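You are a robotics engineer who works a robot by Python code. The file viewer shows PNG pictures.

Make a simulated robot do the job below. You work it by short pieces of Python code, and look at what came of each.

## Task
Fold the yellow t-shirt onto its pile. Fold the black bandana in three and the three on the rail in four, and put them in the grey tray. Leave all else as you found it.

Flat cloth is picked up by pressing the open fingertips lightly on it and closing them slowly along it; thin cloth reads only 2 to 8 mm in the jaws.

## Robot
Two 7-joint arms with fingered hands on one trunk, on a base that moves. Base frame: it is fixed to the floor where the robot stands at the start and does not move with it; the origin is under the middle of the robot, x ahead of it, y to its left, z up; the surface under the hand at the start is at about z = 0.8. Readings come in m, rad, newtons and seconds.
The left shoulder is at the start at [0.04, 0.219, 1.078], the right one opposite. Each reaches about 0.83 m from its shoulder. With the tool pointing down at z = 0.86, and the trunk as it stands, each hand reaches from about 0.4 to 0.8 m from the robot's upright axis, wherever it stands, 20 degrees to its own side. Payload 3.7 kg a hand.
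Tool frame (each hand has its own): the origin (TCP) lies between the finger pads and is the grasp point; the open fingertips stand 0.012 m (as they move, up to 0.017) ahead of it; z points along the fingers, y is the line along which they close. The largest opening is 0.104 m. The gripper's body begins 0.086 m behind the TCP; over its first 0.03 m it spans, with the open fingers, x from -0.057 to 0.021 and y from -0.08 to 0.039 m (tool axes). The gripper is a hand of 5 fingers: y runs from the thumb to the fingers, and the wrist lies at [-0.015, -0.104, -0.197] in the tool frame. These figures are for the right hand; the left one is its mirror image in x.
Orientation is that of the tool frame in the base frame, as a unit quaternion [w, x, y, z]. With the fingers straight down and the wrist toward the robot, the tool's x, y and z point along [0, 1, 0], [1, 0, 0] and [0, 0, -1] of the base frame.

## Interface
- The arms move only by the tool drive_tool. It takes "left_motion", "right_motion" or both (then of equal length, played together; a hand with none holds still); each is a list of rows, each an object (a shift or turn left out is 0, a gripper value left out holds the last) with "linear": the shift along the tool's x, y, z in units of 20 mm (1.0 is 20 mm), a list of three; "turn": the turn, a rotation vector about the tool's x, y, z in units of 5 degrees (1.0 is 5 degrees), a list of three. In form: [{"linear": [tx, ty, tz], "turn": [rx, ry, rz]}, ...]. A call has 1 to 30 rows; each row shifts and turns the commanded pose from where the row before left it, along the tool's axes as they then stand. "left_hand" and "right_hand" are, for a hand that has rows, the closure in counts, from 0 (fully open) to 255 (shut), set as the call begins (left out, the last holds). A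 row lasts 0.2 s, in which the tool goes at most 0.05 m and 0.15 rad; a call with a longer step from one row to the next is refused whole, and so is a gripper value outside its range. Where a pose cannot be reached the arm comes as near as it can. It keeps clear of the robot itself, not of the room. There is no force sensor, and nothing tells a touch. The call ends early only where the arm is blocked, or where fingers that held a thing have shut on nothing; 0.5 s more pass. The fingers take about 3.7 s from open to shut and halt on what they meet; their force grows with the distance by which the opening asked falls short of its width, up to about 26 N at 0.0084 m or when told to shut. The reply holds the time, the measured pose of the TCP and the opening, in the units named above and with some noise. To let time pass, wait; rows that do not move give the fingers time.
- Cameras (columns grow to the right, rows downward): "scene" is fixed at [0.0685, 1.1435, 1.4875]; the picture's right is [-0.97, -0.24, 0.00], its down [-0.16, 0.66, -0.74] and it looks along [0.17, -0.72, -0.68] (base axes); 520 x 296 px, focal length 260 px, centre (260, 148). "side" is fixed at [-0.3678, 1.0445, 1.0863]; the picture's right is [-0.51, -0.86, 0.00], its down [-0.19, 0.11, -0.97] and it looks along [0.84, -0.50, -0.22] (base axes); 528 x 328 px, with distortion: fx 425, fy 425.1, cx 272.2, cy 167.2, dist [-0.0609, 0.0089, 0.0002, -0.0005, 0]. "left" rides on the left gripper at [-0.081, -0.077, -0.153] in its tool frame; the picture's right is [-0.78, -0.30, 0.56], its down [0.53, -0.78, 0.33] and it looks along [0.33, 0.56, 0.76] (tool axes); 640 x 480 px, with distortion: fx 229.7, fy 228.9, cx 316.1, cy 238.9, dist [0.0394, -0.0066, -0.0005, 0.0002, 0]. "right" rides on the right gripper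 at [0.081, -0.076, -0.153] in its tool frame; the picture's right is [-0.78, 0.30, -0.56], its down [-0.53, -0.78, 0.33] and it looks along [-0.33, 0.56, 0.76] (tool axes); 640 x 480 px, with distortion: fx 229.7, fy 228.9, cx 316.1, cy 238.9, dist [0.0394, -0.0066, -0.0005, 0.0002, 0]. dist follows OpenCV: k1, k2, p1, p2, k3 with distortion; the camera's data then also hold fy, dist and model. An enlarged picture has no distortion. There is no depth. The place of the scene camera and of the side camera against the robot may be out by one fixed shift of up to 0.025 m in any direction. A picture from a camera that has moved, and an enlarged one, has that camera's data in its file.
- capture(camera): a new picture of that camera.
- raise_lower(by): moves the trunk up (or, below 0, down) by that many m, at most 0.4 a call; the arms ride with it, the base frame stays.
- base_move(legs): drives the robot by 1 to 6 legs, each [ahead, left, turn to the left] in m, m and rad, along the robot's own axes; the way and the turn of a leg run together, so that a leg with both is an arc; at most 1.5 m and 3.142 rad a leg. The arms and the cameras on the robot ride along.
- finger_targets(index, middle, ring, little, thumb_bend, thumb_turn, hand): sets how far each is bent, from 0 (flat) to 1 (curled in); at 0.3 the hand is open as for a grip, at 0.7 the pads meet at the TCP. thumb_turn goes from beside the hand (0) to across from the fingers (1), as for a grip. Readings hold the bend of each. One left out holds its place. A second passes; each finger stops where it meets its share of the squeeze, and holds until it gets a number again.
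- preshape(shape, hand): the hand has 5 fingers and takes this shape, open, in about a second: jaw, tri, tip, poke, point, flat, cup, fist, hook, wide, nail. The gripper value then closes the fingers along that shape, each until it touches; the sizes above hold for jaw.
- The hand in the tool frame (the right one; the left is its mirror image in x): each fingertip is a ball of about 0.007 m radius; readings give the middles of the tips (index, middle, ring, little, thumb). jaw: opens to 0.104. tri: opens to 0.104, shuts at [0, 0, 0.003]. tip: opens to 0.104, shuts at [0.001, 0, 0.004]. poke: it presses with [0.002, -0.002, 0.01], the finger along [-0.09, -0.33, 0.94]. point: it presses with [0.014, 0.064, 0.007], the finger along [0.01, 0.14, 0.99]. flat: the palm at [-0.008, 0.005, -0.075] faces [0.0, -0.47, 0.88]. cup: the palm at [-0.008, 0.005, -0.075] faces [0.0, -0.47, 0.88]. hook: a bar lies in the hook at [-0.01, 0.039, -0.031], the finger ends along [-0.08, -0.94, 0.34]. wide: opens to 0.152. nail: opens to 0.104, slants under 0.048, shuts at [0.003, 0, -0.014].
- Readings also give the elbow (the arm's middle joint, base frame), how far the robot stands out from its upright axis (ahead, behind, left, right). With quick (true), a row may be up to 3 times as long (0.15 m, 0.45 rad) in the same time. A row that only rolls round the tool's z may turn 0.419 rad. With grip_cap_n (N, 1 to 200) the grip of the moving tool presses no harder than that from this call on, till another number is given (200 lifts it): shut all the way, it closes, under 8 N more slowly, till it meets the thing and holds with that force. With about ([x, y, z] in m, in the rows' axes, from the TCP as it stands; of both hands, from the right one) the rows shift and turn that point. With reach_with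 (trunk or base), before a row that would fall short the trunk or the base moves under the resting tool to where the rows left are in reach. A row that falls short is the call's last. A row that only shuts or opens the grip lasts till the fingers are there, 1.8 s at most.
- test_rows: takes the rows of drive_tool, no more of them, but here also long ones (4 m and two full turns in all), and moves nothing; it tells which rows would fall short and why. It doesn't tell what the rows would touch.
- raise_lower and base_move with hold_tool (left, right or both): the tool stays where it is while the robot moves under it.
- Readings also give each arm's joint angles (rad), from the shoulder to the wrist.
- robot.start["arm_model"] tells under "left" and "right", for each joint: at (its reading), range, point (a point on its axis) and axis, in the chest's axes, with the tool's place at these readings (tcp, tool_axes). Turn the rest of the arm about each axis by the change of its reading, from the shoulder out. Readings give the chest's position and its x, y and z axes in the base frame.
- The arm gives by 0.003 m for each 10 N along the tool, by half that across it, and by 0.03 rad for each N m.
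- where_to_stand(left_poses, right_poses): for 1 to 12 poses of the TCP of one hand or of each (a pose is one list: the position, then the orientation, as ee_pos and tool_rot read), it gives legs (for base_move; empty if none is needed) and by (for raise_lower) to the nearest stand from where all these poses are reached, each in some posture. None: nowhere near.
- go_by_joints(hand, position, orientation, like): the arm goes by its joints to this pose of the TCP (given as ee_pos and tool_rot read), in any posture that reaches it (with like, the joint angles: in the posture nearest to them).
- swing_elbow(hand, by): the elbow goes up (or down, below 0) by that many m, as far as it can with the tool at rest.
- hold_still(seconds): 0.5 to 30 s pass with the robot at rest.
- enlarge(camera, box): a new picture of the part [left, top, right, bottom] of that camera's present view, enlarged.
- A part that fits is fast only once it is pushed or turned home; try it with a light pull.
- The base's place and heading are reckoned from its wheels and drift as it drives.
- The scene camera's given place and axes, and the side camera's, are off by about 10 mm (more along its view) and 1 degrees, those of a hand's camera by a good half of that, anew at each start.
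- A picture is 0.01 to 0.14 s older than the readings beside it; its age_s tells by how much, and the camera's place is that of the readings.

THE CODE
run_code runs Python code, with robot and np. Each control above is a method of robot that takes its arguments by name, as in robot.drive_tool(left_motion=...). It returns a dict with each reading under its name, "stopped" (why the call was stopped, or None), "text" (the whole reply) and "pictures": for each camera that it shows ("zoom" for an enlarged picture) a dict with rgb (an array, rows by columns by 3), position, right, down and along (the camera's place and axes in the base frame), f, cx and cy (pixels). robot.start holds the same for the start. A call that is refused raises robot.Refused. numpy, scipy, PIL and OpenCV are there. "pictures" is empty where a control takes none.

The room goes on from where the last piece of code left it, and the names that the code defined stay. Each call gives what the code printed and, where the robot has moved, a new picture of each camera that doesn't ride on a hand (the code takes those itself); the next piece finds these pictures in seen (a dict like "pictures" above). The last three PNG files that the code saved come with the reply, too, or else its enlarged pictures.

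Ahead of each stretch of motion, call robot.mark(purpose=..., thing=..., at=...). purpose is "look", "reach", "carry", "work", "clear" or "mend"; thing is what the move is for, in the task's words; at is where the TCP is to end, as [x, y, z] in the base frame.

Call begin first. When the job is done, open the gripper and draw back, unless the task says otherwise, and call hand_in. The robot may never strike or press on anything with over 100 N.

Request:
begin()

```text
The code runs in /workdir/runs/start0.
t: 0.0
left_ee_pos: [0.3652, 0.4358, 1.0308]
left_tool_rot: [-0.003, 0.71, 0.704, -0.001]
left_gripper_width: 0.1036
left_shape: jaw
left_bend: [0.3, 0.3, 0.3, 0.3, 0.3, 0.97]
left_fingertips: [[-0.006, 0.058, 0.0033], [0.0116, 0.059, 0.0044], [0.0282, 0.0603, 0.0004], [0.0433, 0.0563, -0.0193], [-0.0004, -0.0593, 0.0018]]
left_joint angles: [0.021, 1.403, 0.689, 2.044, 1.478, -1.688, 0.356]
left_elbow: [0.056, 0.534, 1.0379]
right_ee_pos: [0.5875, 0.0388, 0.9862]
right_tool_rot: [-0.002, 0.707, 0.707, 0.002]
right_gripper_width: 0.1036
right_shape: jaw
right_bend: [0.3, 0.3, 0.3, 0.3, 0.3, 0.97]
right_fingertips: [[0.0057, 0.0585, 0.0035], [-0.0114, 0.0593, 0.0038], [-0.0277, 0.0591, 0.0], [-0.043, 0.0573, -0.0193], [0.0004, -0.0592, 0.0021]]
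right_joint angles: [1.901, 0.12, -1.712, 1.281, -1.827, 1.309, -1.922]
right_elbow: [0.3411, -0.2381, 1.178]
trunk travel left (down, up): [-0.315, 0.156]
robot x, y, heading: [-0.0011, 0.0029, -0.001]
stands out: [0.66, 0.39, 0.6, 0.3]
chest position: [0.0015, 0.0023, 1.0772]
chest axes: [[1.0, 0.0, -0.0014], [0.0, 1.0, -0.0022], [0.0014, 0.0022, 1.0]]
at 0 s; pictures: scene, side
```

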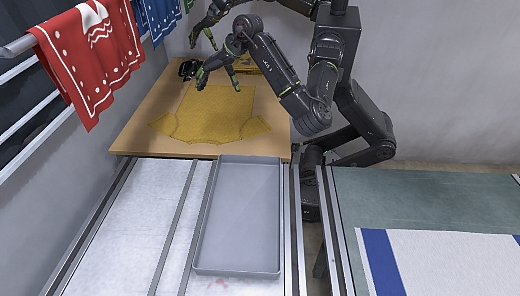

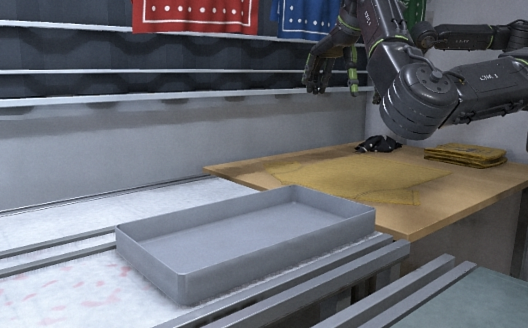

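```python
from PIL import Image
import numpy as np, cv2
print(robot.start.keys())
print(robot.start['arm_model'])
def save(p,name,scale=1):
    im=Image.fromarray(p['rgb'])
    if scale!=1: im=im.resize((int(im.width*scale),int(im.height*scale)),Image.LANCZOS)
    im.save(name)
L0=robot.capture(camera='left'); R0=robot.capture(camera='right')
print(L0['text'])
print({k:v for k,v in L0['pictures']['left'].items() if k!='rgb'})
save(L0['pictures']['left'],'l.png',1.5); save(R0['pictures']['right'],'r.png',1.5)
z=robot.enlarge(camera='scene',box=[100,20,320,170])
print({k:(v if k!='rgb' else v.shape) for k,v in z['pictures']['zoom'].items()})
save(z['pictures']['zoom'],'z.png')
```

```text
dict_keys(['stopped', 'text', 't', 'left_ee_pos', 'left_tool_rot', 'left_gripper_width', 'left_shape', 'left_bend', 'left_fingertips', 'left_joint angles', 'left_elbow', 'right_ee_pos', 'right_tool_rot', 'right_gripper_width', 'right_shape', 'right_bend', 'right_fingertips', 'right_joint angles', 'right_elbow', 'trunk travel left (down, up)', 'robot x, y, heading', 'stands out', 'chest position', 'chest axes', 'pictures', 'arm_model'])
{'left': {'at': [0.02094, 1.40307, 0.68975, 2.04448, 1.47847, -1.68686, 0.35622], 'range': [[-1.15192, 2.96706], [-0.40143, 2.56563], [-2.56563, 2.56563], [0.03491, 2.51327], [-2.86234, 2.86234], [-2.00713, 2.00713], [-3.00197, 3.00197]], 'point': [[0.0386, 0.1482, 0.001], [0.0386, 0.2167, 0.0011], [0.0389, 0.3106, -0.0146], [0.0549, 0.5317, -0.0382], [0.1248, 0.5168, 0.0255], [0.2587, 0.4458, 0.1547], [0.2917, 0.4458, 0.1107]], 'axis': [[0.0, -1.0, -0.0022], [0.9998, 0.0, 0.0223], [-0.0037, -0.9863, 0.1647], [0.6531, -0.1271, -0.7466], [-0.6722, 0.3566, -0.6488], [-0.287, -0.9333, -0.2157], [-0.6, -0.0004, 0.8]], 'slides': [False, False, False, False, False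, False, False], 'tcp': [0.3625, 0.4313, -0.0429], 'tool_axes': [[0.0086, 0.9999, 0.0069], [1.0, -0.0086, -0.0023], [-0.0023, 0.007, -1.0]]}, 'right': {'at': [1.90084, 0.12078, -1.71304, 1.28072, -1.82701, 1.30935, -1.92073], 'range': [[-1.15192, 2.96706], [-0.40143, 2.56563], [-2.56563, 2.56563], [0.03491, 2.51327], [-2.86234, 2.86234], [-2.00713, 2.00713], [-3.00197, 3.00197]], 'point': [[0.0386, -0.153, 0.0003], [0.0386, -0.2215, 0.0002], [0.1279, -0.2331, 0.0309], [0.3395, -0.2403, 0.1006], [0.396, -0.1632, 0.1077], [0.4798, 0.0174, 0.1083], [0.513, 0.0178, 0.0644]], 'axis': [[0.0, -1.0, -0.0022], [0.3253, 0.0021, -0.9456], [0.9387, -0.1211, 0.3227], [-0.3059, 0.1386, 0.9419], [0.4207, 0.9072, 0.0031], [-0.7487, 0.3491, -0.5636], [0.6037, 0.0077, -0.7972]], 'slides': [False, False, False, False, False, False, False], 'tcp': [0.5847, 0.0343, -0.0886], 'tool_axes': [[0.0007, 0.9999, 0.0101], [1.0, -0.0007, 0.0023], [0.0023, 0.0101, -0.9999]]}}
taken
{'position': array([0.2889, 0.3552, 1.184 ]), 'right': array([-0.3052, -0.7728, -0.5564]), 'down': array([-0.7745,  0.5414, -0.3272]), 'along': array([ 0.5541,  0.3311, -0.7638]), 'f': 229.7, 'cx': 316.1, 'cy': 238.9, 'fy': 228.9, 'dist': array([ 0.0394, -0.0066, -0.0005,  0.0002,  0.    ]), 'model': 'radial', 'age_s': 0.022}
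{'position': array([0.0685, 1.1435, 1.4875]), 'right': array([-0.9718, -0.2357,  0.    ]), 'down': array([-0.1595,  0.658 , -0.7359]), 'along': array([ 0.1734, -0.7152, -0.677 ]), 'f': 512.9, 'cx': 358.7, 'cy': 252.6, 'age_s': 0.089, 'rgb': (296, 520, 3)}
at 0 s; pictures: l.png, r.png, z.png
```

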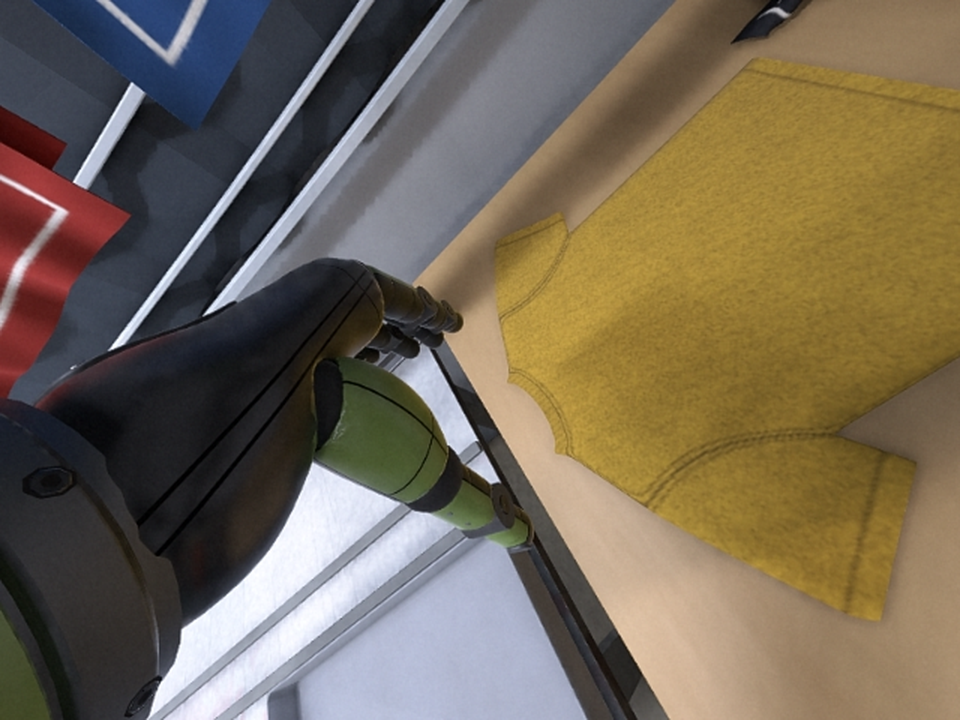

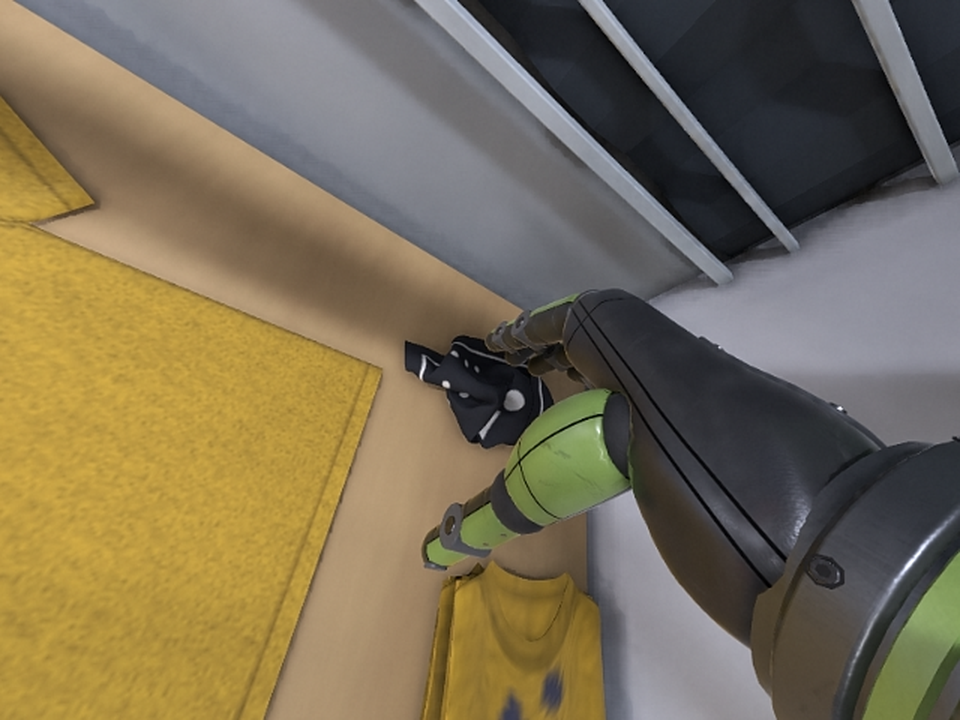

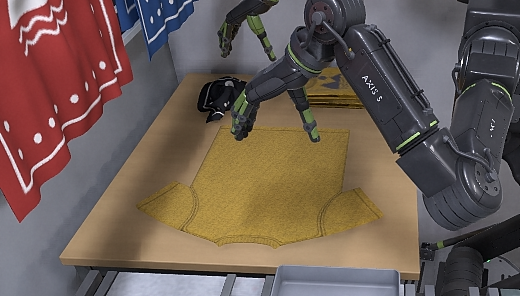

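```python
def zoom(cam,box,name,scale=2):
    z=robot.enlarge(camera=cam,box=box)['pictures']['zoom']
    save(z,name,scale); return z
z1=zoom('side',[340,110,528,200],'z1.png')
z2=zoom('scene',[0,0,240,140],'z2.png')
z3=zoom('side',[110,0,440,110],'z3.png')
```

```text
at 0 s; pictures: z1.png, z2.png, z3.png
```

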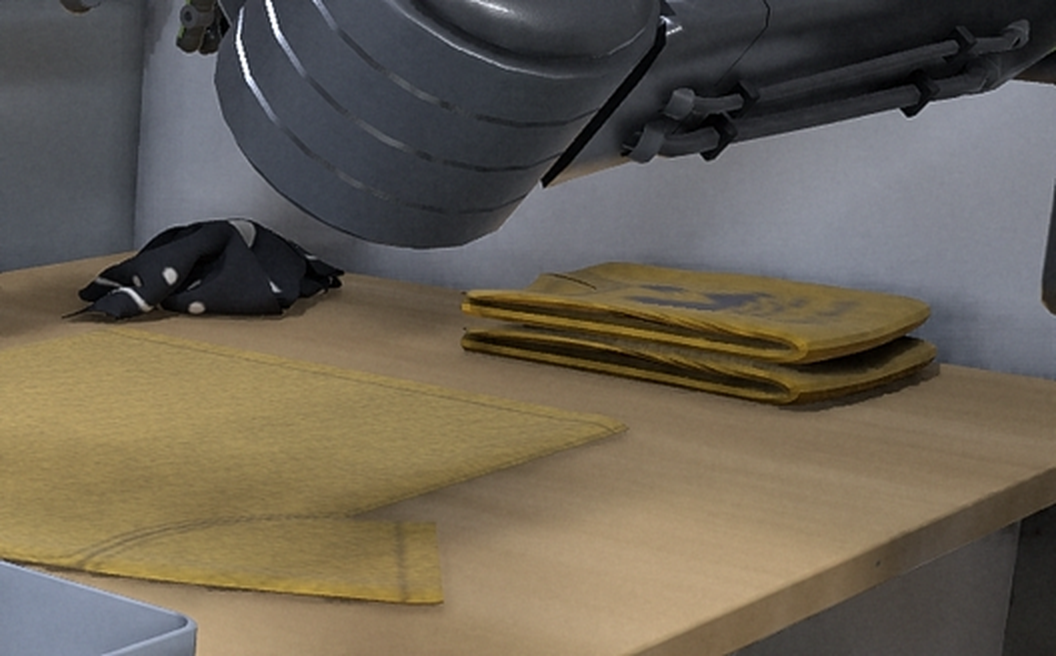

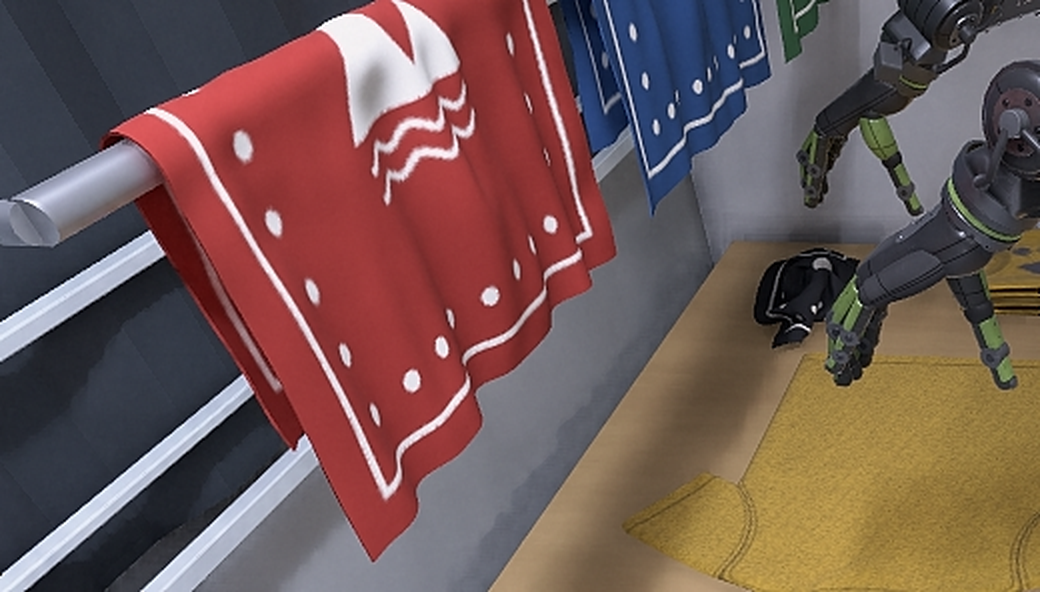

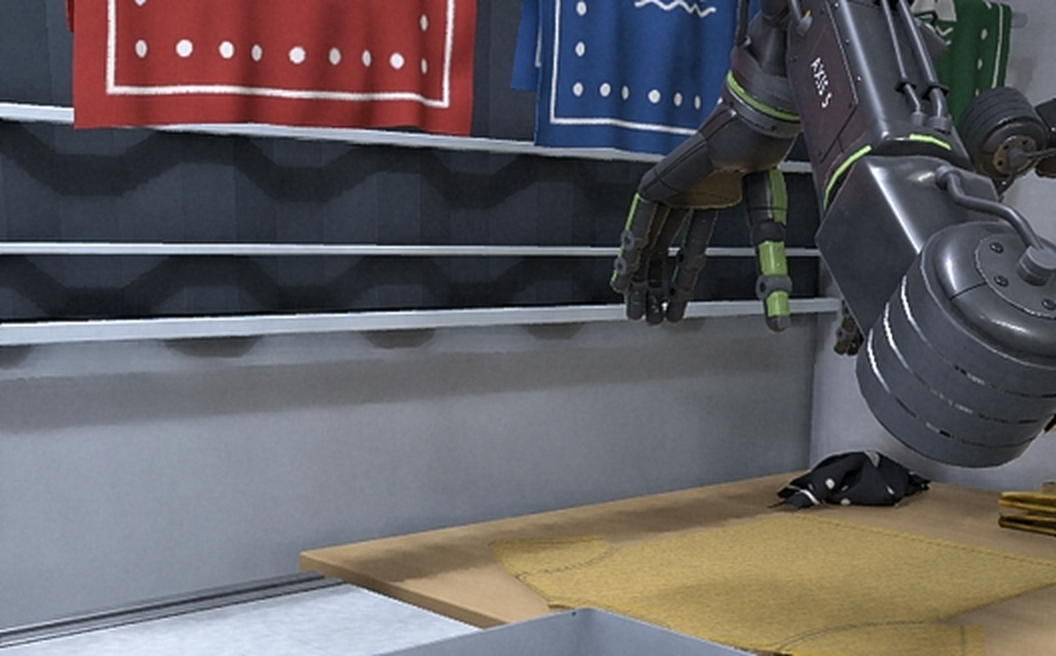

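```python
from scipy.spatial.transform import Rotation as Rot
from PIL import ImageDraw
def proj(p,X):
    X=np.asarray(X,float); d=X-np.array(p['position'])
    x=d@np.array(p['right']); y=d@np.array(p['down']); z=d@np.array(p['along'])
    zz=np.where(z>1e-3,z,np.nan)
    x=x/zz;y=y/zz
    if p.get('dist') is not None:
        k1,k2,p1,p2,k3=p['dist']; r2=x*x+y*y
        f=1+k1*r2+k2*r2**2+k3*r2**3
        f=np.where(r2<4.5,f,np.nan)
        x,y=x*f+2*p1*x*y+p2*(r2+2*x*x), y*f+p1*(r2+2*y*y)+2*p2*x*y
    return np.stack([p['f']*x+p['cx'],p.get('fy',p['f'])*y+p['cy']],-1)
def ray(p,u,v):
    K=np.array([[p['f'],0,p['cx']],[0,p.get('fy',p['f']),p['cy']],[0,0,1]])
    D=np.array(p['dist']) if p.get('dist') is not None else np.zeros(5)
    xy=cv2.undistortPointsIter(np.array([[[u,v]]],float),K,D,None,None,(3,50,1e-9)).ravel()
    d=xy[0]*np.array(p['right'])+xy[1]*np.array(p['down'])+np.array(p['along'])
    return np.array(p['position']),d/np.linalg.norm(d)
def onz(p,u,v,z=0.8):
    o,d=ray(p,u,v); return o+d*(z-o[2])/d[2]
def onx(p,u,v,x):
    o,d=ray(p,u,v); return o+d*(x-o[0])/d[0]
def tri(*obs):
    A=np.zeros((3,3));b=np.zeros(3);rs=[]
    for p,u,v in obs:
        o,d=ray(p,u,v);M=np.eye(3)-np.outer(d,d);A+=M;b+=M@o;rs.append((M,o))
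    X=np.linalg.solve(A,b)
    return X.round(4),[round(float(np.linalg.norm(M@(X-o))),4) for M,o in rs]
def ortho(p,name=None,z=0.8,xr=(0.1,0.9),yr=(-0.6,0.6),s=1000,grid=0.1):
    # picture: up = +x, left = +y
    xs=np.arange(xr[1],xr[0],-1/s); ys=np.arange(yr[1],yr[0],-1/s)
    Y,X=np.meshgrid(ys,xs); P=np.stack([X,Y,np.full_like(X,z)],-1)
    uv=np.nan_to_num(proj(p,P),nan=-10).astype(np.float32)
    im=cv2.remap(p['rgb'],uv[...,0],uv[...,1],cv2.INTER_CUBIC)
    I=Image.fromarray(im); d=ImageDraw.Draw(I,'RGBA')
    if grid:
        for x in np.arange(np.ceil(xr[0]/grid)*grid,xr[1]+1e-6,grid):
            v=(xr[1]-x)*s; d.line([(0,v),(I.width,v)],fill=(0,255,255,70)); d.text((2,v+1),'x%.2f'%x,fill=(255,255,255,255))
        for y in np.arange(np.ceil(yr[0]/grid)*grid,yr[1]+1e-6,grid):
            u=(yr[1]-y)*s; d.line([(u,0),(u,I.height)],fill=(0,255,255,70)); d.text((u+2,I.height-12),'y%.2f'%y,fill=(255,255,255,255))
    if name: I.save(name)
    return I
pl=L0['pictures']['left'];pr=R0['pictures']['right']
zs=z['pictures']['zoom']
ortho(pl,'a.png');ortho(pr,'b.png');ortho(zs,'c.png')
```

```text
at 0 s; pictures: a.png, b.png, c.png
```

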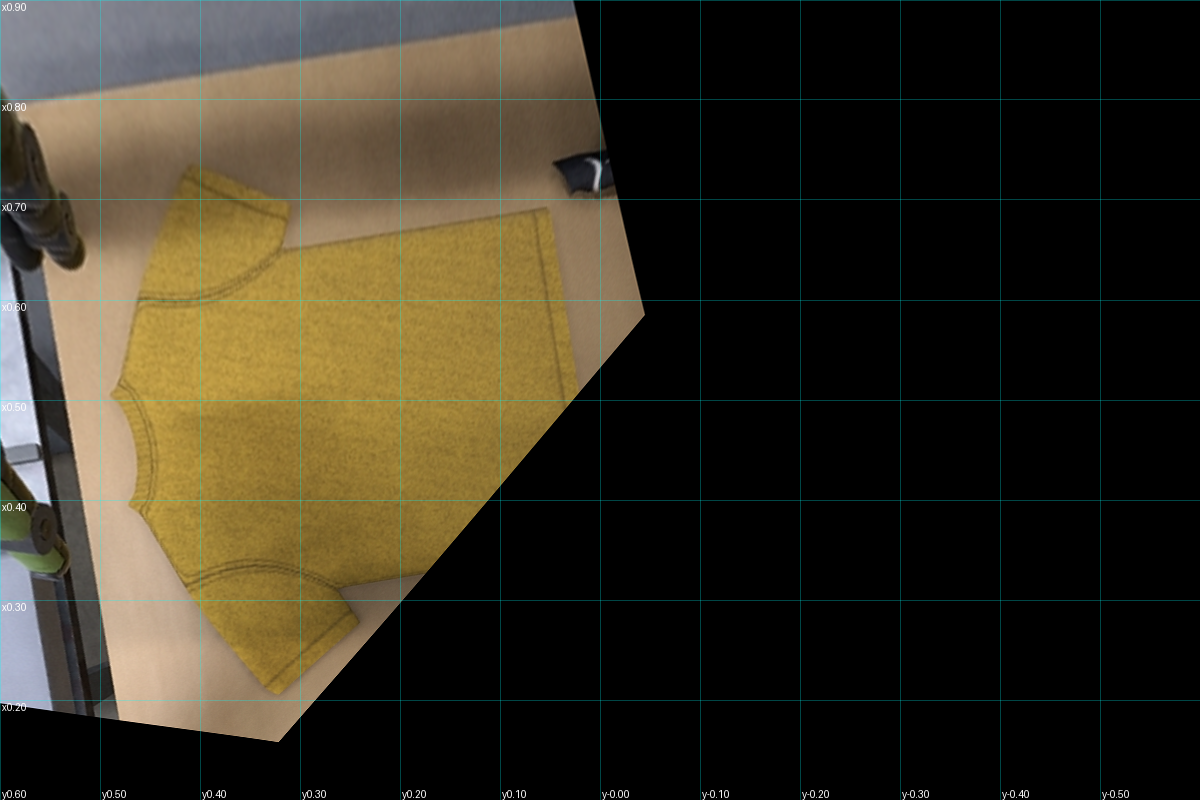

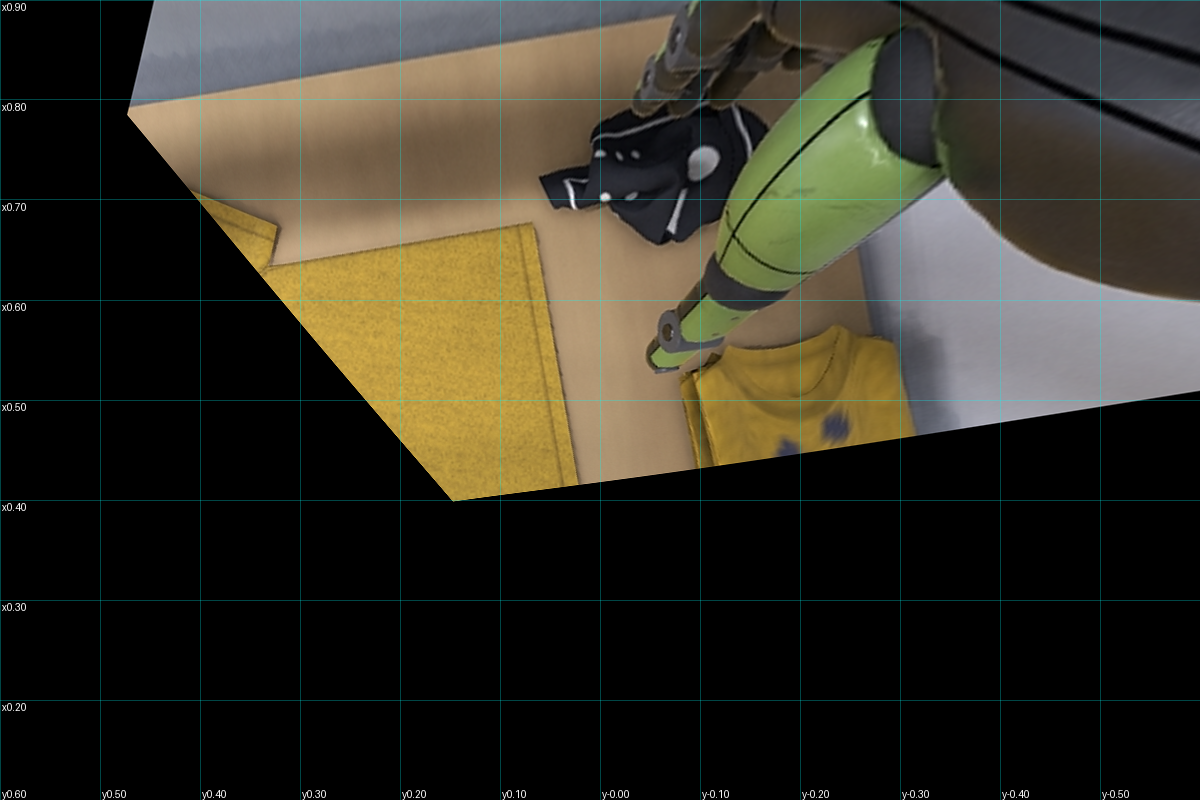

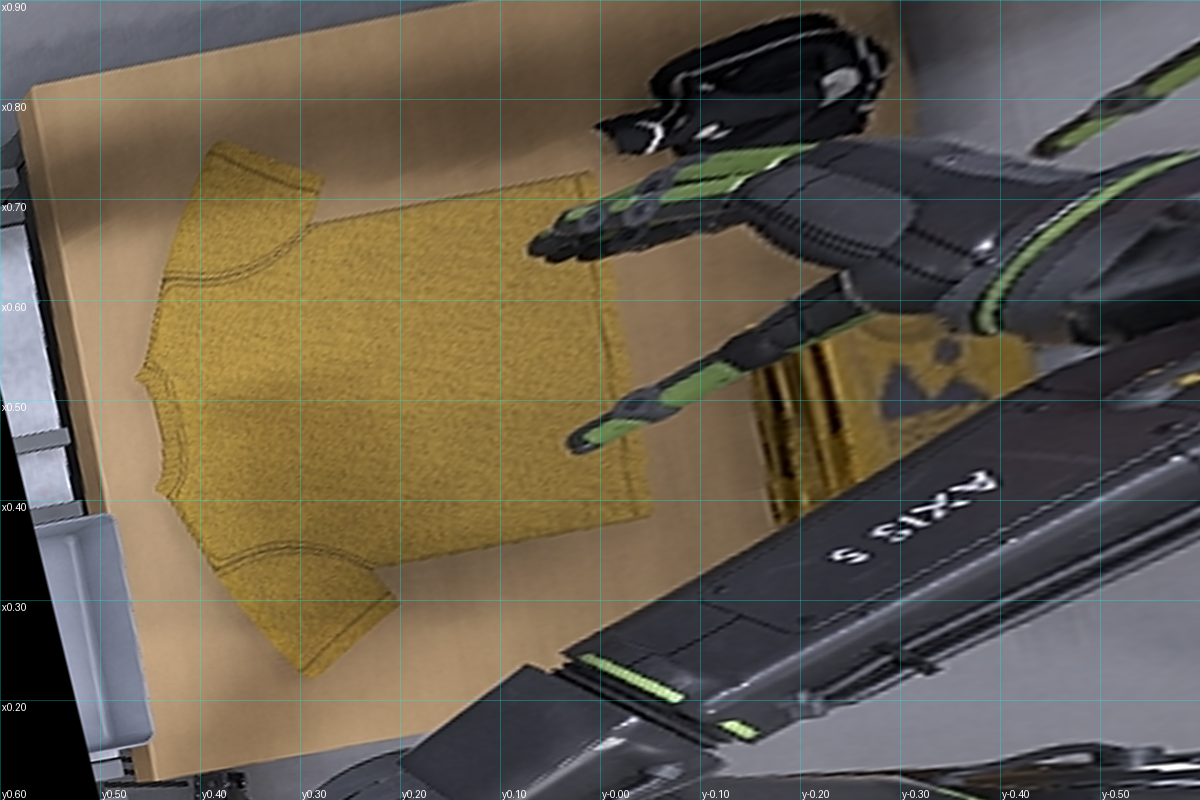

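```python
sA=zoom('scene',[130,70,290,160],'z1.png')
sB=zoom('side',[190,130,460,230],'z2.png')
sC=zoom('scene',[160,0,300,100],'z3.png')
```

```text
at 0 s; pictures: z1.png, z2.png, z3.png
```

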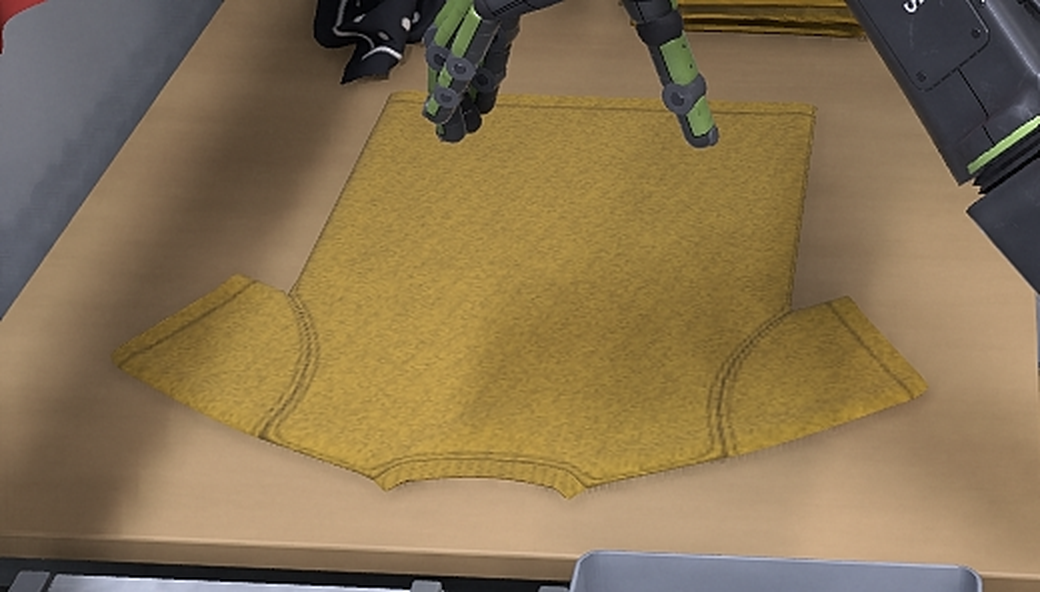

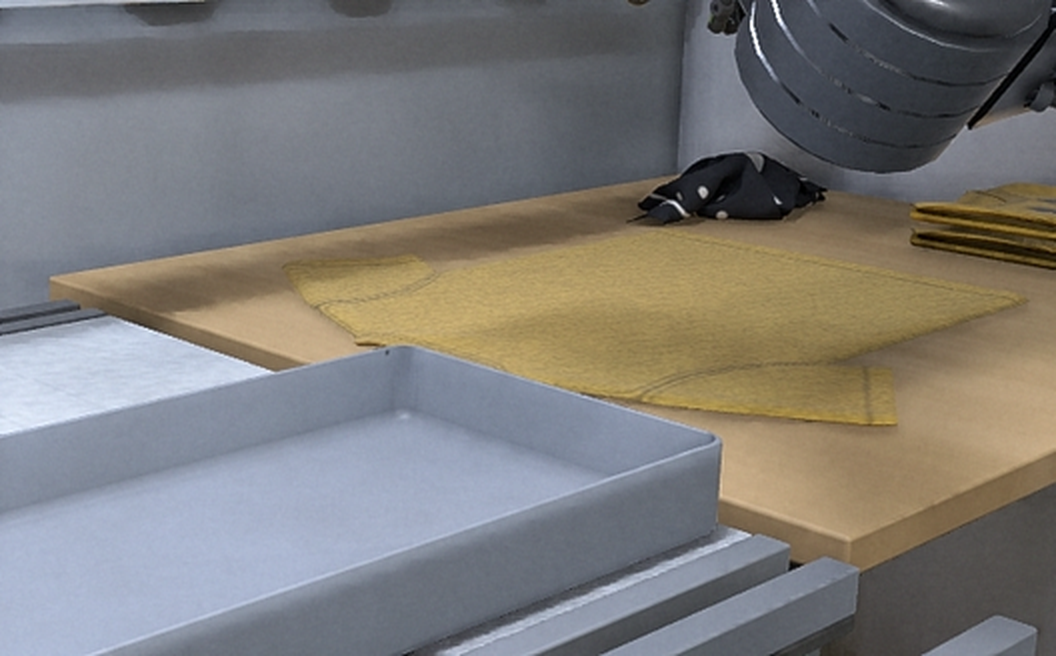

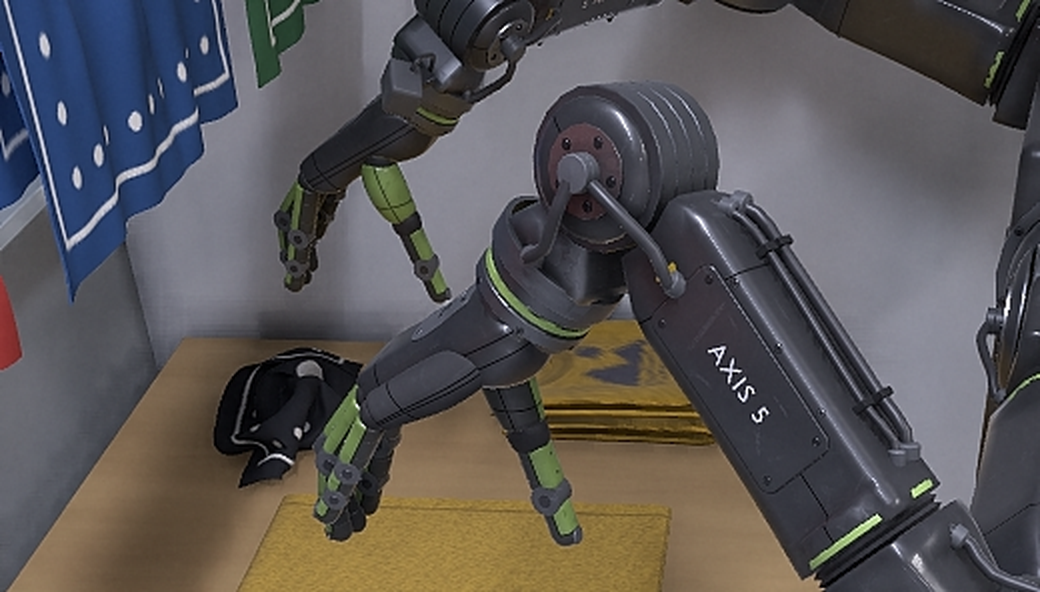

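```python
from scipy.optimize import least_squares
def Rq(q): return Rot.from_quat([q[1],q[2],q[3],q[0]]).as_matrix()
def qR(R):
    q=Rot.from_matrix(R).as_quat(); return [float(q[3]),float(q[0]),float(q[1]),float(q[2])]
S0=robot.start
def tips(r,h):
    return np.array(r[h+'_ee_pos'])+np.array(r[h+'_fingertips'])@Rq(r[h+'_tool_rot']).T
CAL={c:np.zeros(6) for c in ['scene','side','left','right']}
def corr(p,c,cal=None):
    v=(cal or CAL)[c]
    M=np.stack([p['right'],p['down'],p['along']],1)
    q=dict(p); q['position']=np.array(p['position'])+M@v[:3]
    if 'cam' in p: pass
    M2=M@Rot.from_rotvec(v[3:]).as_matrix()
    q['right'],q['down'],q['along']=M2[:,0],M2[:,1],M2[:,2]
    return q
OBS=[]
def add(p,c,sc,d,sig=1.0):
    for k,(u,v) in d.items(): OBS.append((p,c,k,u/sc,v/sc,sig))
add(sA,'scene',2,dict(fso=(113,359),fsi=(238,274),fa=(291,294),hf=(391,92),hn=(816,107),na=(790,310),nsi=(849,296),nso=(928,388),cf=(386,491),cn=(571,498),bt=(341,83),lth=(703,134)))
add(sB,'side',2,dict(fso=(283,266),fsi=(415,256),hf=(655,228),hn=(1027,301),nsi=(891,369),nso=(897,424),cf=(355,342),bt=(628,221)))
add(pl,'left',1.5,dict(fso=(496,243),fsi=(562,211),fa=(570,232),hf=(757,57),na=(838,433),nsi=(917,463),nso=(882,621),cf=(508,381),cn=(556,455),bt=(732,43)))
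add(pr,'right',1.5,dict(fsi=(95,204),fa=(33,225),hf=(382,369),bt=(405,341)))
add(z3,'side',2,dict(lth=(778,320)))
add(sC,'scene',2,dict(rth=(440,293),lth=(568,533)))
KNOWN=dict(lth=tips(S0,'left')[4],rth=tips(S0,'right')[4])
print(KNOWN)
for h,p in (('left',pl),('right',pr)):
    print(h,proj(p,tips(S0,h))*1.5)
def BA(verbose=True):
    names=sorted({o[2] for o in OBS}); cams=['scene','side','left','right']
    x0=[np.zeros(24),[0.8]]
    for n in names:
        if n in KNOWN: x0.append(KNOWN[n])
        else:
            o=[o for o in OBS if o[2]==n][0]; x0.append(onz(o[0],o[3],o[4],0.8))
    x0=np.concatenate(x0)
    def f(x):
        cal={c:x[6*i:6*i+6] for i,c in enumerate(cams)}; zt=x[24]; P={n:x[25+3*i:28+3*i] for i,n in enumerate(names)}
        r=[]
        for p,c,k,u,v,s in OBS: r+=list((proj(corr(p,c,cal),P[k])-[u,v])/s)
        for c in cams:
            r+=list(cal[c][:3]/(0.015 if c in('scene','side') else 0.005)); r+=list(cal[c][3:]/(0.014 if c in('scene','side') else 0.008))
        for n in names:
            if n in KNOWN: r+=list((P[n]-KNOWN[n])/0.003)
            elif n in FLAT: r.append((P[n][2]-zt)/0.002)
        return np.array(r)
    s=least_squares(f,x0,loss='soft_l1'); x=s.x
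    for i,c in enumerate(cams): CAL[c]=x[6*i:6*i+6]
    P={n:x[25+3*i:28+3*i] for i,n in enumerate(names)}
    if verbose:
        print('cost',s.cost,'zt',x[24]); print({c:v.round(4) for c,v in CAL.items()})
        for n in names: print(n,P[n].round(4))
    return P
FLAT={'fso','fsi','fa','hf','hn','na','nsi','nso','cf','cn'}
PP=BA()
```

```text
{'lth': array([0.30588952, 0.43590792, 1.02933512]), 'rth': array([0.5283    , 0.03921187, 0.9841023 ])}
left [[456.8554513  338.70209924]
 [437.03357223 352.9879035 ]
 [414.19679497 362.83407309]
 [376.47255236 370.39938741]
 [515.91781895 540.78031515]]
right [[493.00410764 337.8870353 ]
 [512.98077382 351.69248306]
 [534.97322253 363.31804062]
 [573.43300016 368.65276959]
 [432.99152374 541.52097954]]
cost 11.164875787436888 zt 0.8012846647655606
{'scene': array([-0.0008,  0.0063,  0.0075, -0.0158,  0.0096,  0.0058]), 'side': array([ 0.0044,  0.0069,  0.0021, -0.0007,  0.0062, -0.0036]), 'left': array([-0.0015,  0.0069,  0.0034, -0.0048,  0.0023, -0.0055]), 'right': array([ 0.0043, -0.0019,  0.0029,  0.0009,  0.0043,  0.0034])}
bt [0.7296 0.0562 0.7987]
cf [0.4956 0.4919 0.8008]
cn [0.3862 0.4751 0.8019]
fa [0.6407 0.325  0.8008]
fsi [0.6805 0.3172 0.8032]
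fso [0.7174 0.4175 0.8009]
hf [0.6831 0.0631 0.8011]
hn [0.3529 0.009  0.8003]
lth [0.3049 0.4351 1.0324]
na [0.3071 0.2671 0.801 ]
nsi [0.2737 0.247  0.8026]
nso [0.2023 0.3257 0.8009]
rth [0.5283 0.0395 0.9833]
at 0 s; pictures: none, as the robot has not moved
```

```python
sD=zoom('scene',[170,140,330,290],'z1.png')
sE=zoom('side',[100,170,420,320],'z2.png')
sF=zoom('scene',[0,0,200,140],'z3.png')
for n,(u,v) in dict(tfl=(51,277),tnl=(850,543)).items(): print(n,onz(corr(sB,'side'),u/2,v/2,0.8))
print('far right corner',onz(corr(sC,'scene'),184/2,338/2))
print('right edge', onz(corr(z1,'side'),1050/2,378/2), onz(corr(z1,'side'),400/2,283/2),onz(corr(z1,'side'),1050/2,465/2))
print('right edge R', onz(corr(pr,'right'),587/1.5,520/1.5),onz(corr(pr,'right'),587/1.5,580/1.5))
```

```text
tfl [0.77110093 0.58877879 0.8       ]
tnl [0.09801919 0.48070327 0.8       ]
far right corner [ 0.91206657 -0.2053218   0.8       ]
right edge [ 0.30863216 -0.30497326  0.8       ] [ 0.70217574 -0.22524544  0.8       ] [ 0.20114035 -0.10327765  0.8       ]
right edge R [ 0.64883324 -0.26686542  0.8       ] [ 0.58295201 -0.27652569  0.8       ]
at 0 s; pictures: z1.png, z2.png, z3.png
```

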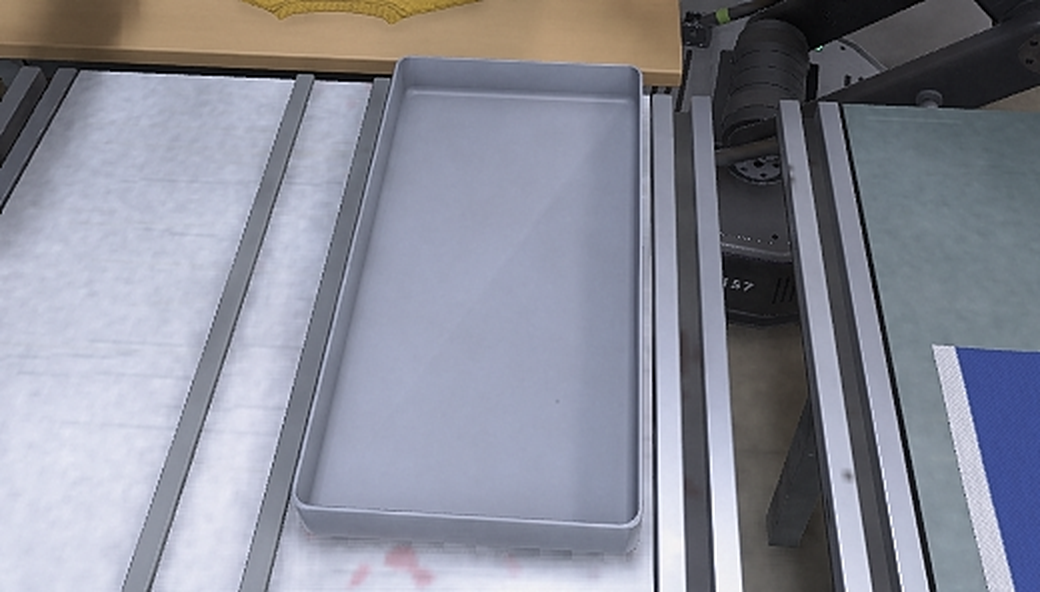

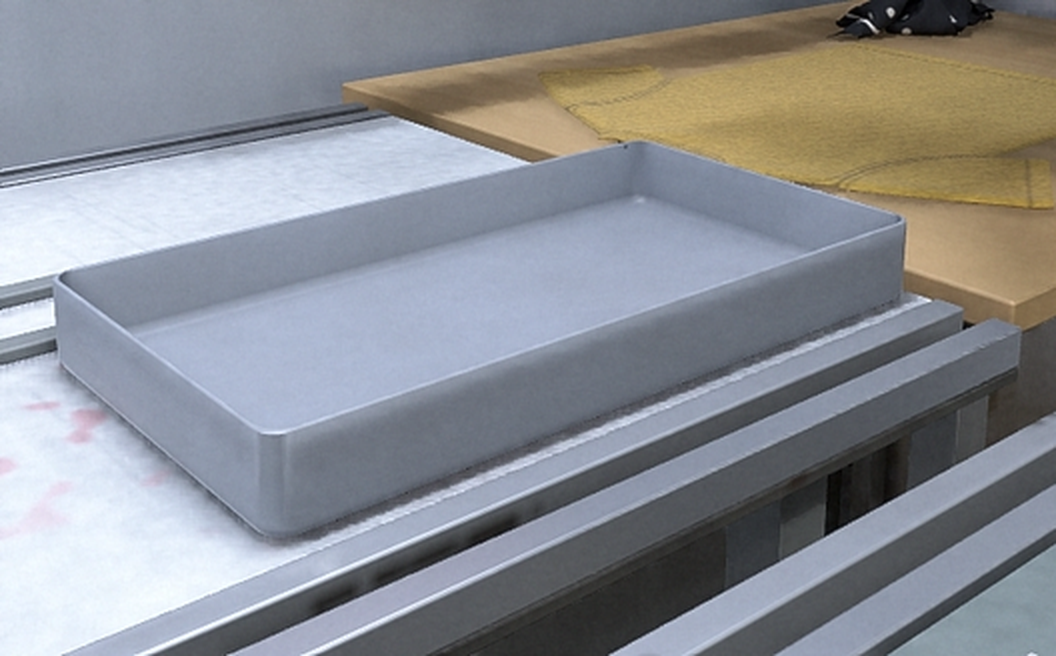

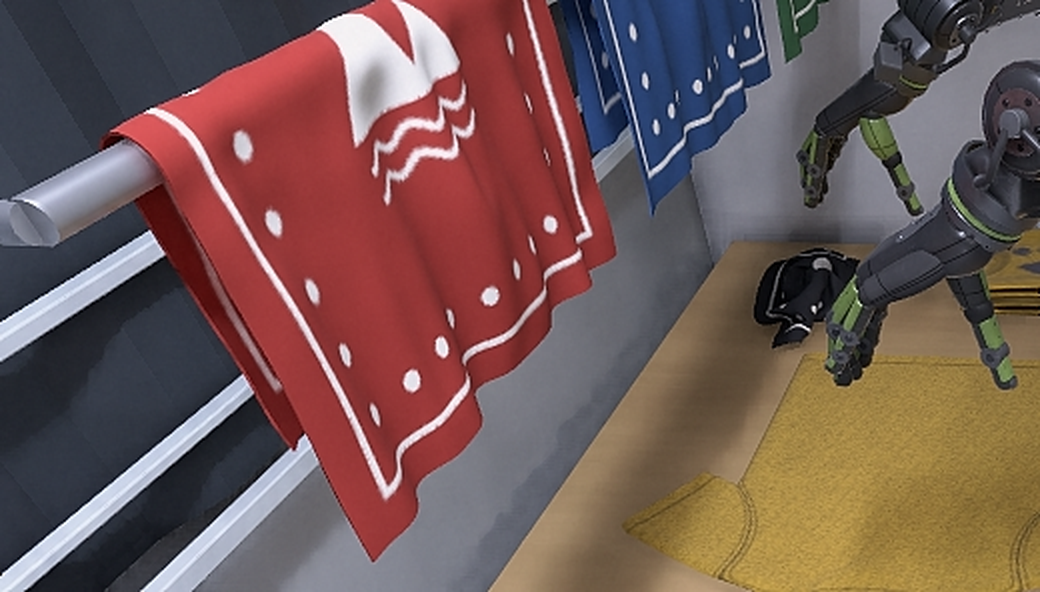

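```python
TH=np.radians(9.2)
RT=Rot.from_rotvec([0,0,TH]).as_matrix()
def toT(X): return (np.asarray(X,float)@RT).round(4)
def frT(U): return np.asarray(U,float)@RT.T
def T2(*obs):
    X,r=tri(*obs); return toT(X),r
def ob(p,c,u,v,sc=2): return (corr(p,c),u/sc,v/sc)
for n in PP: print(n,toT(PP[n]))
print('table',toT([0.7711,0.5888,0.8]),toT([0.098,0.4807,0.8]),toT([0.912,-0.2053,0.8]),toT([0.6488,-0.2669,0.8]),toT([0.2011,-0.1033,0.8]))
print('tray')
print(T2(ob(sD,'scene',400,59),ob(sE,'side',634,142)))
print(T2(ob(sD,'scene',640,70),ob(sE,'side',903,218)))
print(T2(ob(sD,'scene',636,525),ob(sE,'side',272,433)))
print(T2(ob(sD,'scene',298,503),ob(sE,'side',57,276)))
print('tray floor',T2(ob(sD,'scene',408,94),ob(sE,'side',638,199)))
print('red')
print(T2(ob(z2,'scene',374,562),ob(z3,'side',74,128)))
print(T2(ob(z2,'scene',616,258),ob(z3,'side',472,136)))
print(T2(ob(z2,'scene',388,496),ob(z3,'side',110,90),))
print(T2(ob(z2,'scene',588,238),ob(z3,'side',447,104),))
print('red w/ left',T2(ob(z2,'scene',616,258),ob(z3,'side',472,136),ob(pl,'left',131,215,1.5)))
print('blue')
print(T2(ob(z2,'scene',652,216),ob(z3,'side',534,145),ob(pl,'left',195,128,1.5)))
print('red back',T2(ob(z2,'scene',294,451),ob(z3,'side',68,30)))
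print('pile')
print(T2(ob(z1,'side',463,345),ob(pr,'right',445,583,1.5)))
for n,(u,v) in dict(a=(463,350),b=(795,405),c=(938,362)).items(): print(n,toT(onz(corr(z1,'side'),u/2,v/2,0.8)))
for z_ in (0.84,0.85,0.86):
  print(z_,[toT(onz(corr(z1,'side'),u/2,v/2,z_)) for (u,v) in [(465,292),(805,345),(930,305),(610,263)]])
  print('  R',[toT(onz(corr(pr,'right'),u/1.5,v/1.5,z_)) for (u,v) in [(457,583),(598,603),(443,719),(605,719)]])
```

```text
bt [ 0.7292 -0.0611  0.7987]
cf [0.5679 0.4064 0.8008]
cn [0.4572 0.4073 0.8019]
fa [0.6844 0.2184 0.8008]
fsi [0.7225 0.2044 0.8032]
fso [0.7749 0.2974 0.8009]
hf [ 0.6844 -0.047   0.8011]
hn [ 0.3498 -0.0476  0.8003]
lth [0.3706 0.3807 1.0324]
na [0.3459 0.2146 0.801 ]
nsi [0.3097 0.2001 0.8026]
nso [0.2518 0.2892 0.8009]
rth [ 0.5278 -0.0454  0.9833]
table [0.8553 0.4579 0.8   ] [0.1736 0.4588 0.8   ] [ 0.8674 -0.3485  0.8   ] [ 0.5978 -0.3672  0.8   ] [ 0.182  -0.1341  0.8   ]
tray
(array([0.4312, 0.4951, 0.8429]), [0.0012, 0.0012])
(array([0.2216, 0.4948, 0.8448]), [0.0002, 0.0002])
(array([0.22  , 0.8722, 0.8432]), [0.0009, 0.0009])
(array([0.4243, 0.8738, 0.8439]), [0.0004, 0.0004])
tray floor (array([0.4262, 0.4981, 0.8047]), [0.0012, 0.0012])
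red
(array([0.6128, 0.7493, 1.1469]), [0.0001, 0.0001])
(array([0.6117, 0.4486, 1.1568]), [0.0022, 0.0022])
(array([0.6074, 0.7279, 1.1695]), [0.0002, 0.0002])
(array([0.6156, 0.4682, 1.1786]), [0.0018, 0.0018])
red w/ left (array([0.6096, 0.4511, 1.1577]), [0.0024, 0.0025, 0.0008])
blue
(array([0.6119, 0.3857, 1.1557]), [0.0006, 0.0008, 0.0004])
red back (array([0.625 , 0.7437, 1.2041]), [0.0003, 0.0003])
pile
(array([ 0.5079, -0.1658,  0.8031]), [0.0026, 0.0026])
a [ 0.5077 -0.161   0.8   ]
b [ 0.3175 -0.1683  0.8   ]
c [ 0.3139 -0.347   0.8   ]
0.84 [array([ 0.4943, -0.1341,  0.84  ]), array([ 0.3015, -0.1326,  0.84  ]), array([ 0.3065, -0.3036,  0.84  ]), array([ 0.4914, -0.2976,  0.84  ])]
  R [array([ 0.5095, -0.1575,  0.84  ]), array([ 0.5124, -0.3359,  0.84  ]), array([ 0.4279, -0.1638,  0.84  ]), array([ 0.4253, -0.3415,  0.84  ])]
0.85 [array([ 0.4654, -0.0831,  0.85  ]), array([ 0.2805, -0.0816,  0.85  ]), array([ 0.2854, -0.2455,  0.85  ]), array([ 0.4626, -0.2397,  0.85  ])]
  R [array([ 0.5101, -0.1512,  0.85  ]), array([ 0.5129, -0.3236,  0.85  ]), array([ 0.4312, -0.1573,  0.85  ]), array([ 0.4287, -0.329 ,  0.85  ])]
0.86 [array([ 0.4364, -0.032 ,  0.86  ]), array([ 0.2596, -0.0307,  0.86  ]), array([ 0.2643, -0.1873,  0.86  ]), array([ 0.4337, -0.1818,  0.86  ])]
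  R [array([ 0.5107, -0.1448,  0.86  ]), array([ 0.5134, -0.3113,  0.86  ]), array([ 0.4345, -0.1508,  0.86  ]), array([ 0.4321, -0.3165,  0.86  ])]
at 0 s; pictures: none, as the robot has not moved
```

```python
sG=zoom('scene',[270,0,520,240],'z1.png')
sH=zoom('side',[330,0,528,130],'z2.png')
t=robot.test_rows(right_motion=[{"linear":[0,2,5],"turn":[0,0,0]}])
print(t)
AM=S0['arm_model']
def fk(h,q):
    m=AM[h]; R=np.eye(3); t=np.zeros(3); pts=[];axs=[]
    for i in range(7):
        p=R@np.array(m['point'][i])+t; a=R@np.array(m['axis'][i]); a/=np.linalg.norm(a)
        pts.append(p);axs.append(a)
        Ri=Rot.from_rotvec(a*(q[i]-m['at'][i])).as_matrix()
        R=Ri@R; t=Ri@(t-p)+p
    return R@np.array(m['tcp'])+t, R@np.array(m['tool_axes']).T, np.array(pts),np.array(axs)
for h in('left','right'):
    p,R,pts,axs=fk(h,S0[h+'_joint angles']); print(p+S0['chest position'],S0[h+'_ee_pos']); print(np.linalg.norm(np.diff(pts,axis=0),axis=1).round(3)); print((pts-p)@R)
```

```text
{'stopped': None, 'text': 'every row is in reach\nright fingertips at the last pose, as now bent (base frame): [[0.684, 0.044, 0.885], [0.685, 0.027, 0.883], [0.685, 0.01, 0.887], [0.683, -0.005, 0.906], [0.567, 0.038, 0.885]]', 'every row is in reach': '', 'right fingertips at the last pose, as now bent (base frame)': [[0.684, 0.044, 0.885], [0.685, 0.027, 0.883], [0.685, 0.01, 0.887], [0.683, -0.005, 0.906], [0.567, 0.038, 0.885]], 'pictures': {}}
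[0.36386067 0.4338572  1.03397395] [0.3652, 0.4358, 1.0308]
[0.069 0.095 0.223 0.096 0.199 0.055]
[[-0.28559886 -0.32167061 -0.04504418]
 [-0.21710483 -0.32221839 -0.04463779]
 [-0.12332705 -0.32260574 -0.02823841]
 [ 0.09770389 -0.30826779 -0.00304153]
 [ 0.0838692  -0.23844926 -0.06708047]
 [ 0.01496931 -0.10437918 -0.19725976]
 [ 0.01494951 -0.07127798 -0.15333566]]
[0.58587452 0.0373266  0.98891334] [0.5875, 0.0388, 0.9862]
[0.069 0.095 0.223 0.096 0.199 0.055]
[[-0.18609095 -0.54588355 -0.09194779]
 [-0.25458493 -0.54601027 -0.09254941]
 [-0.26596088 -0.45664611 -0.12314537]
 [-0.27266088 -0.24488555 -0.19240585]
 [-0.1955289  -0.18832897 -0.1986286 ]
 [-0.01498309 -0.10443528 -0.19729229]
 [-0.01500324 -0.07133655 -0.15331626]]
at 0 s; pictures: scene, side, z1.png, z2.png
```

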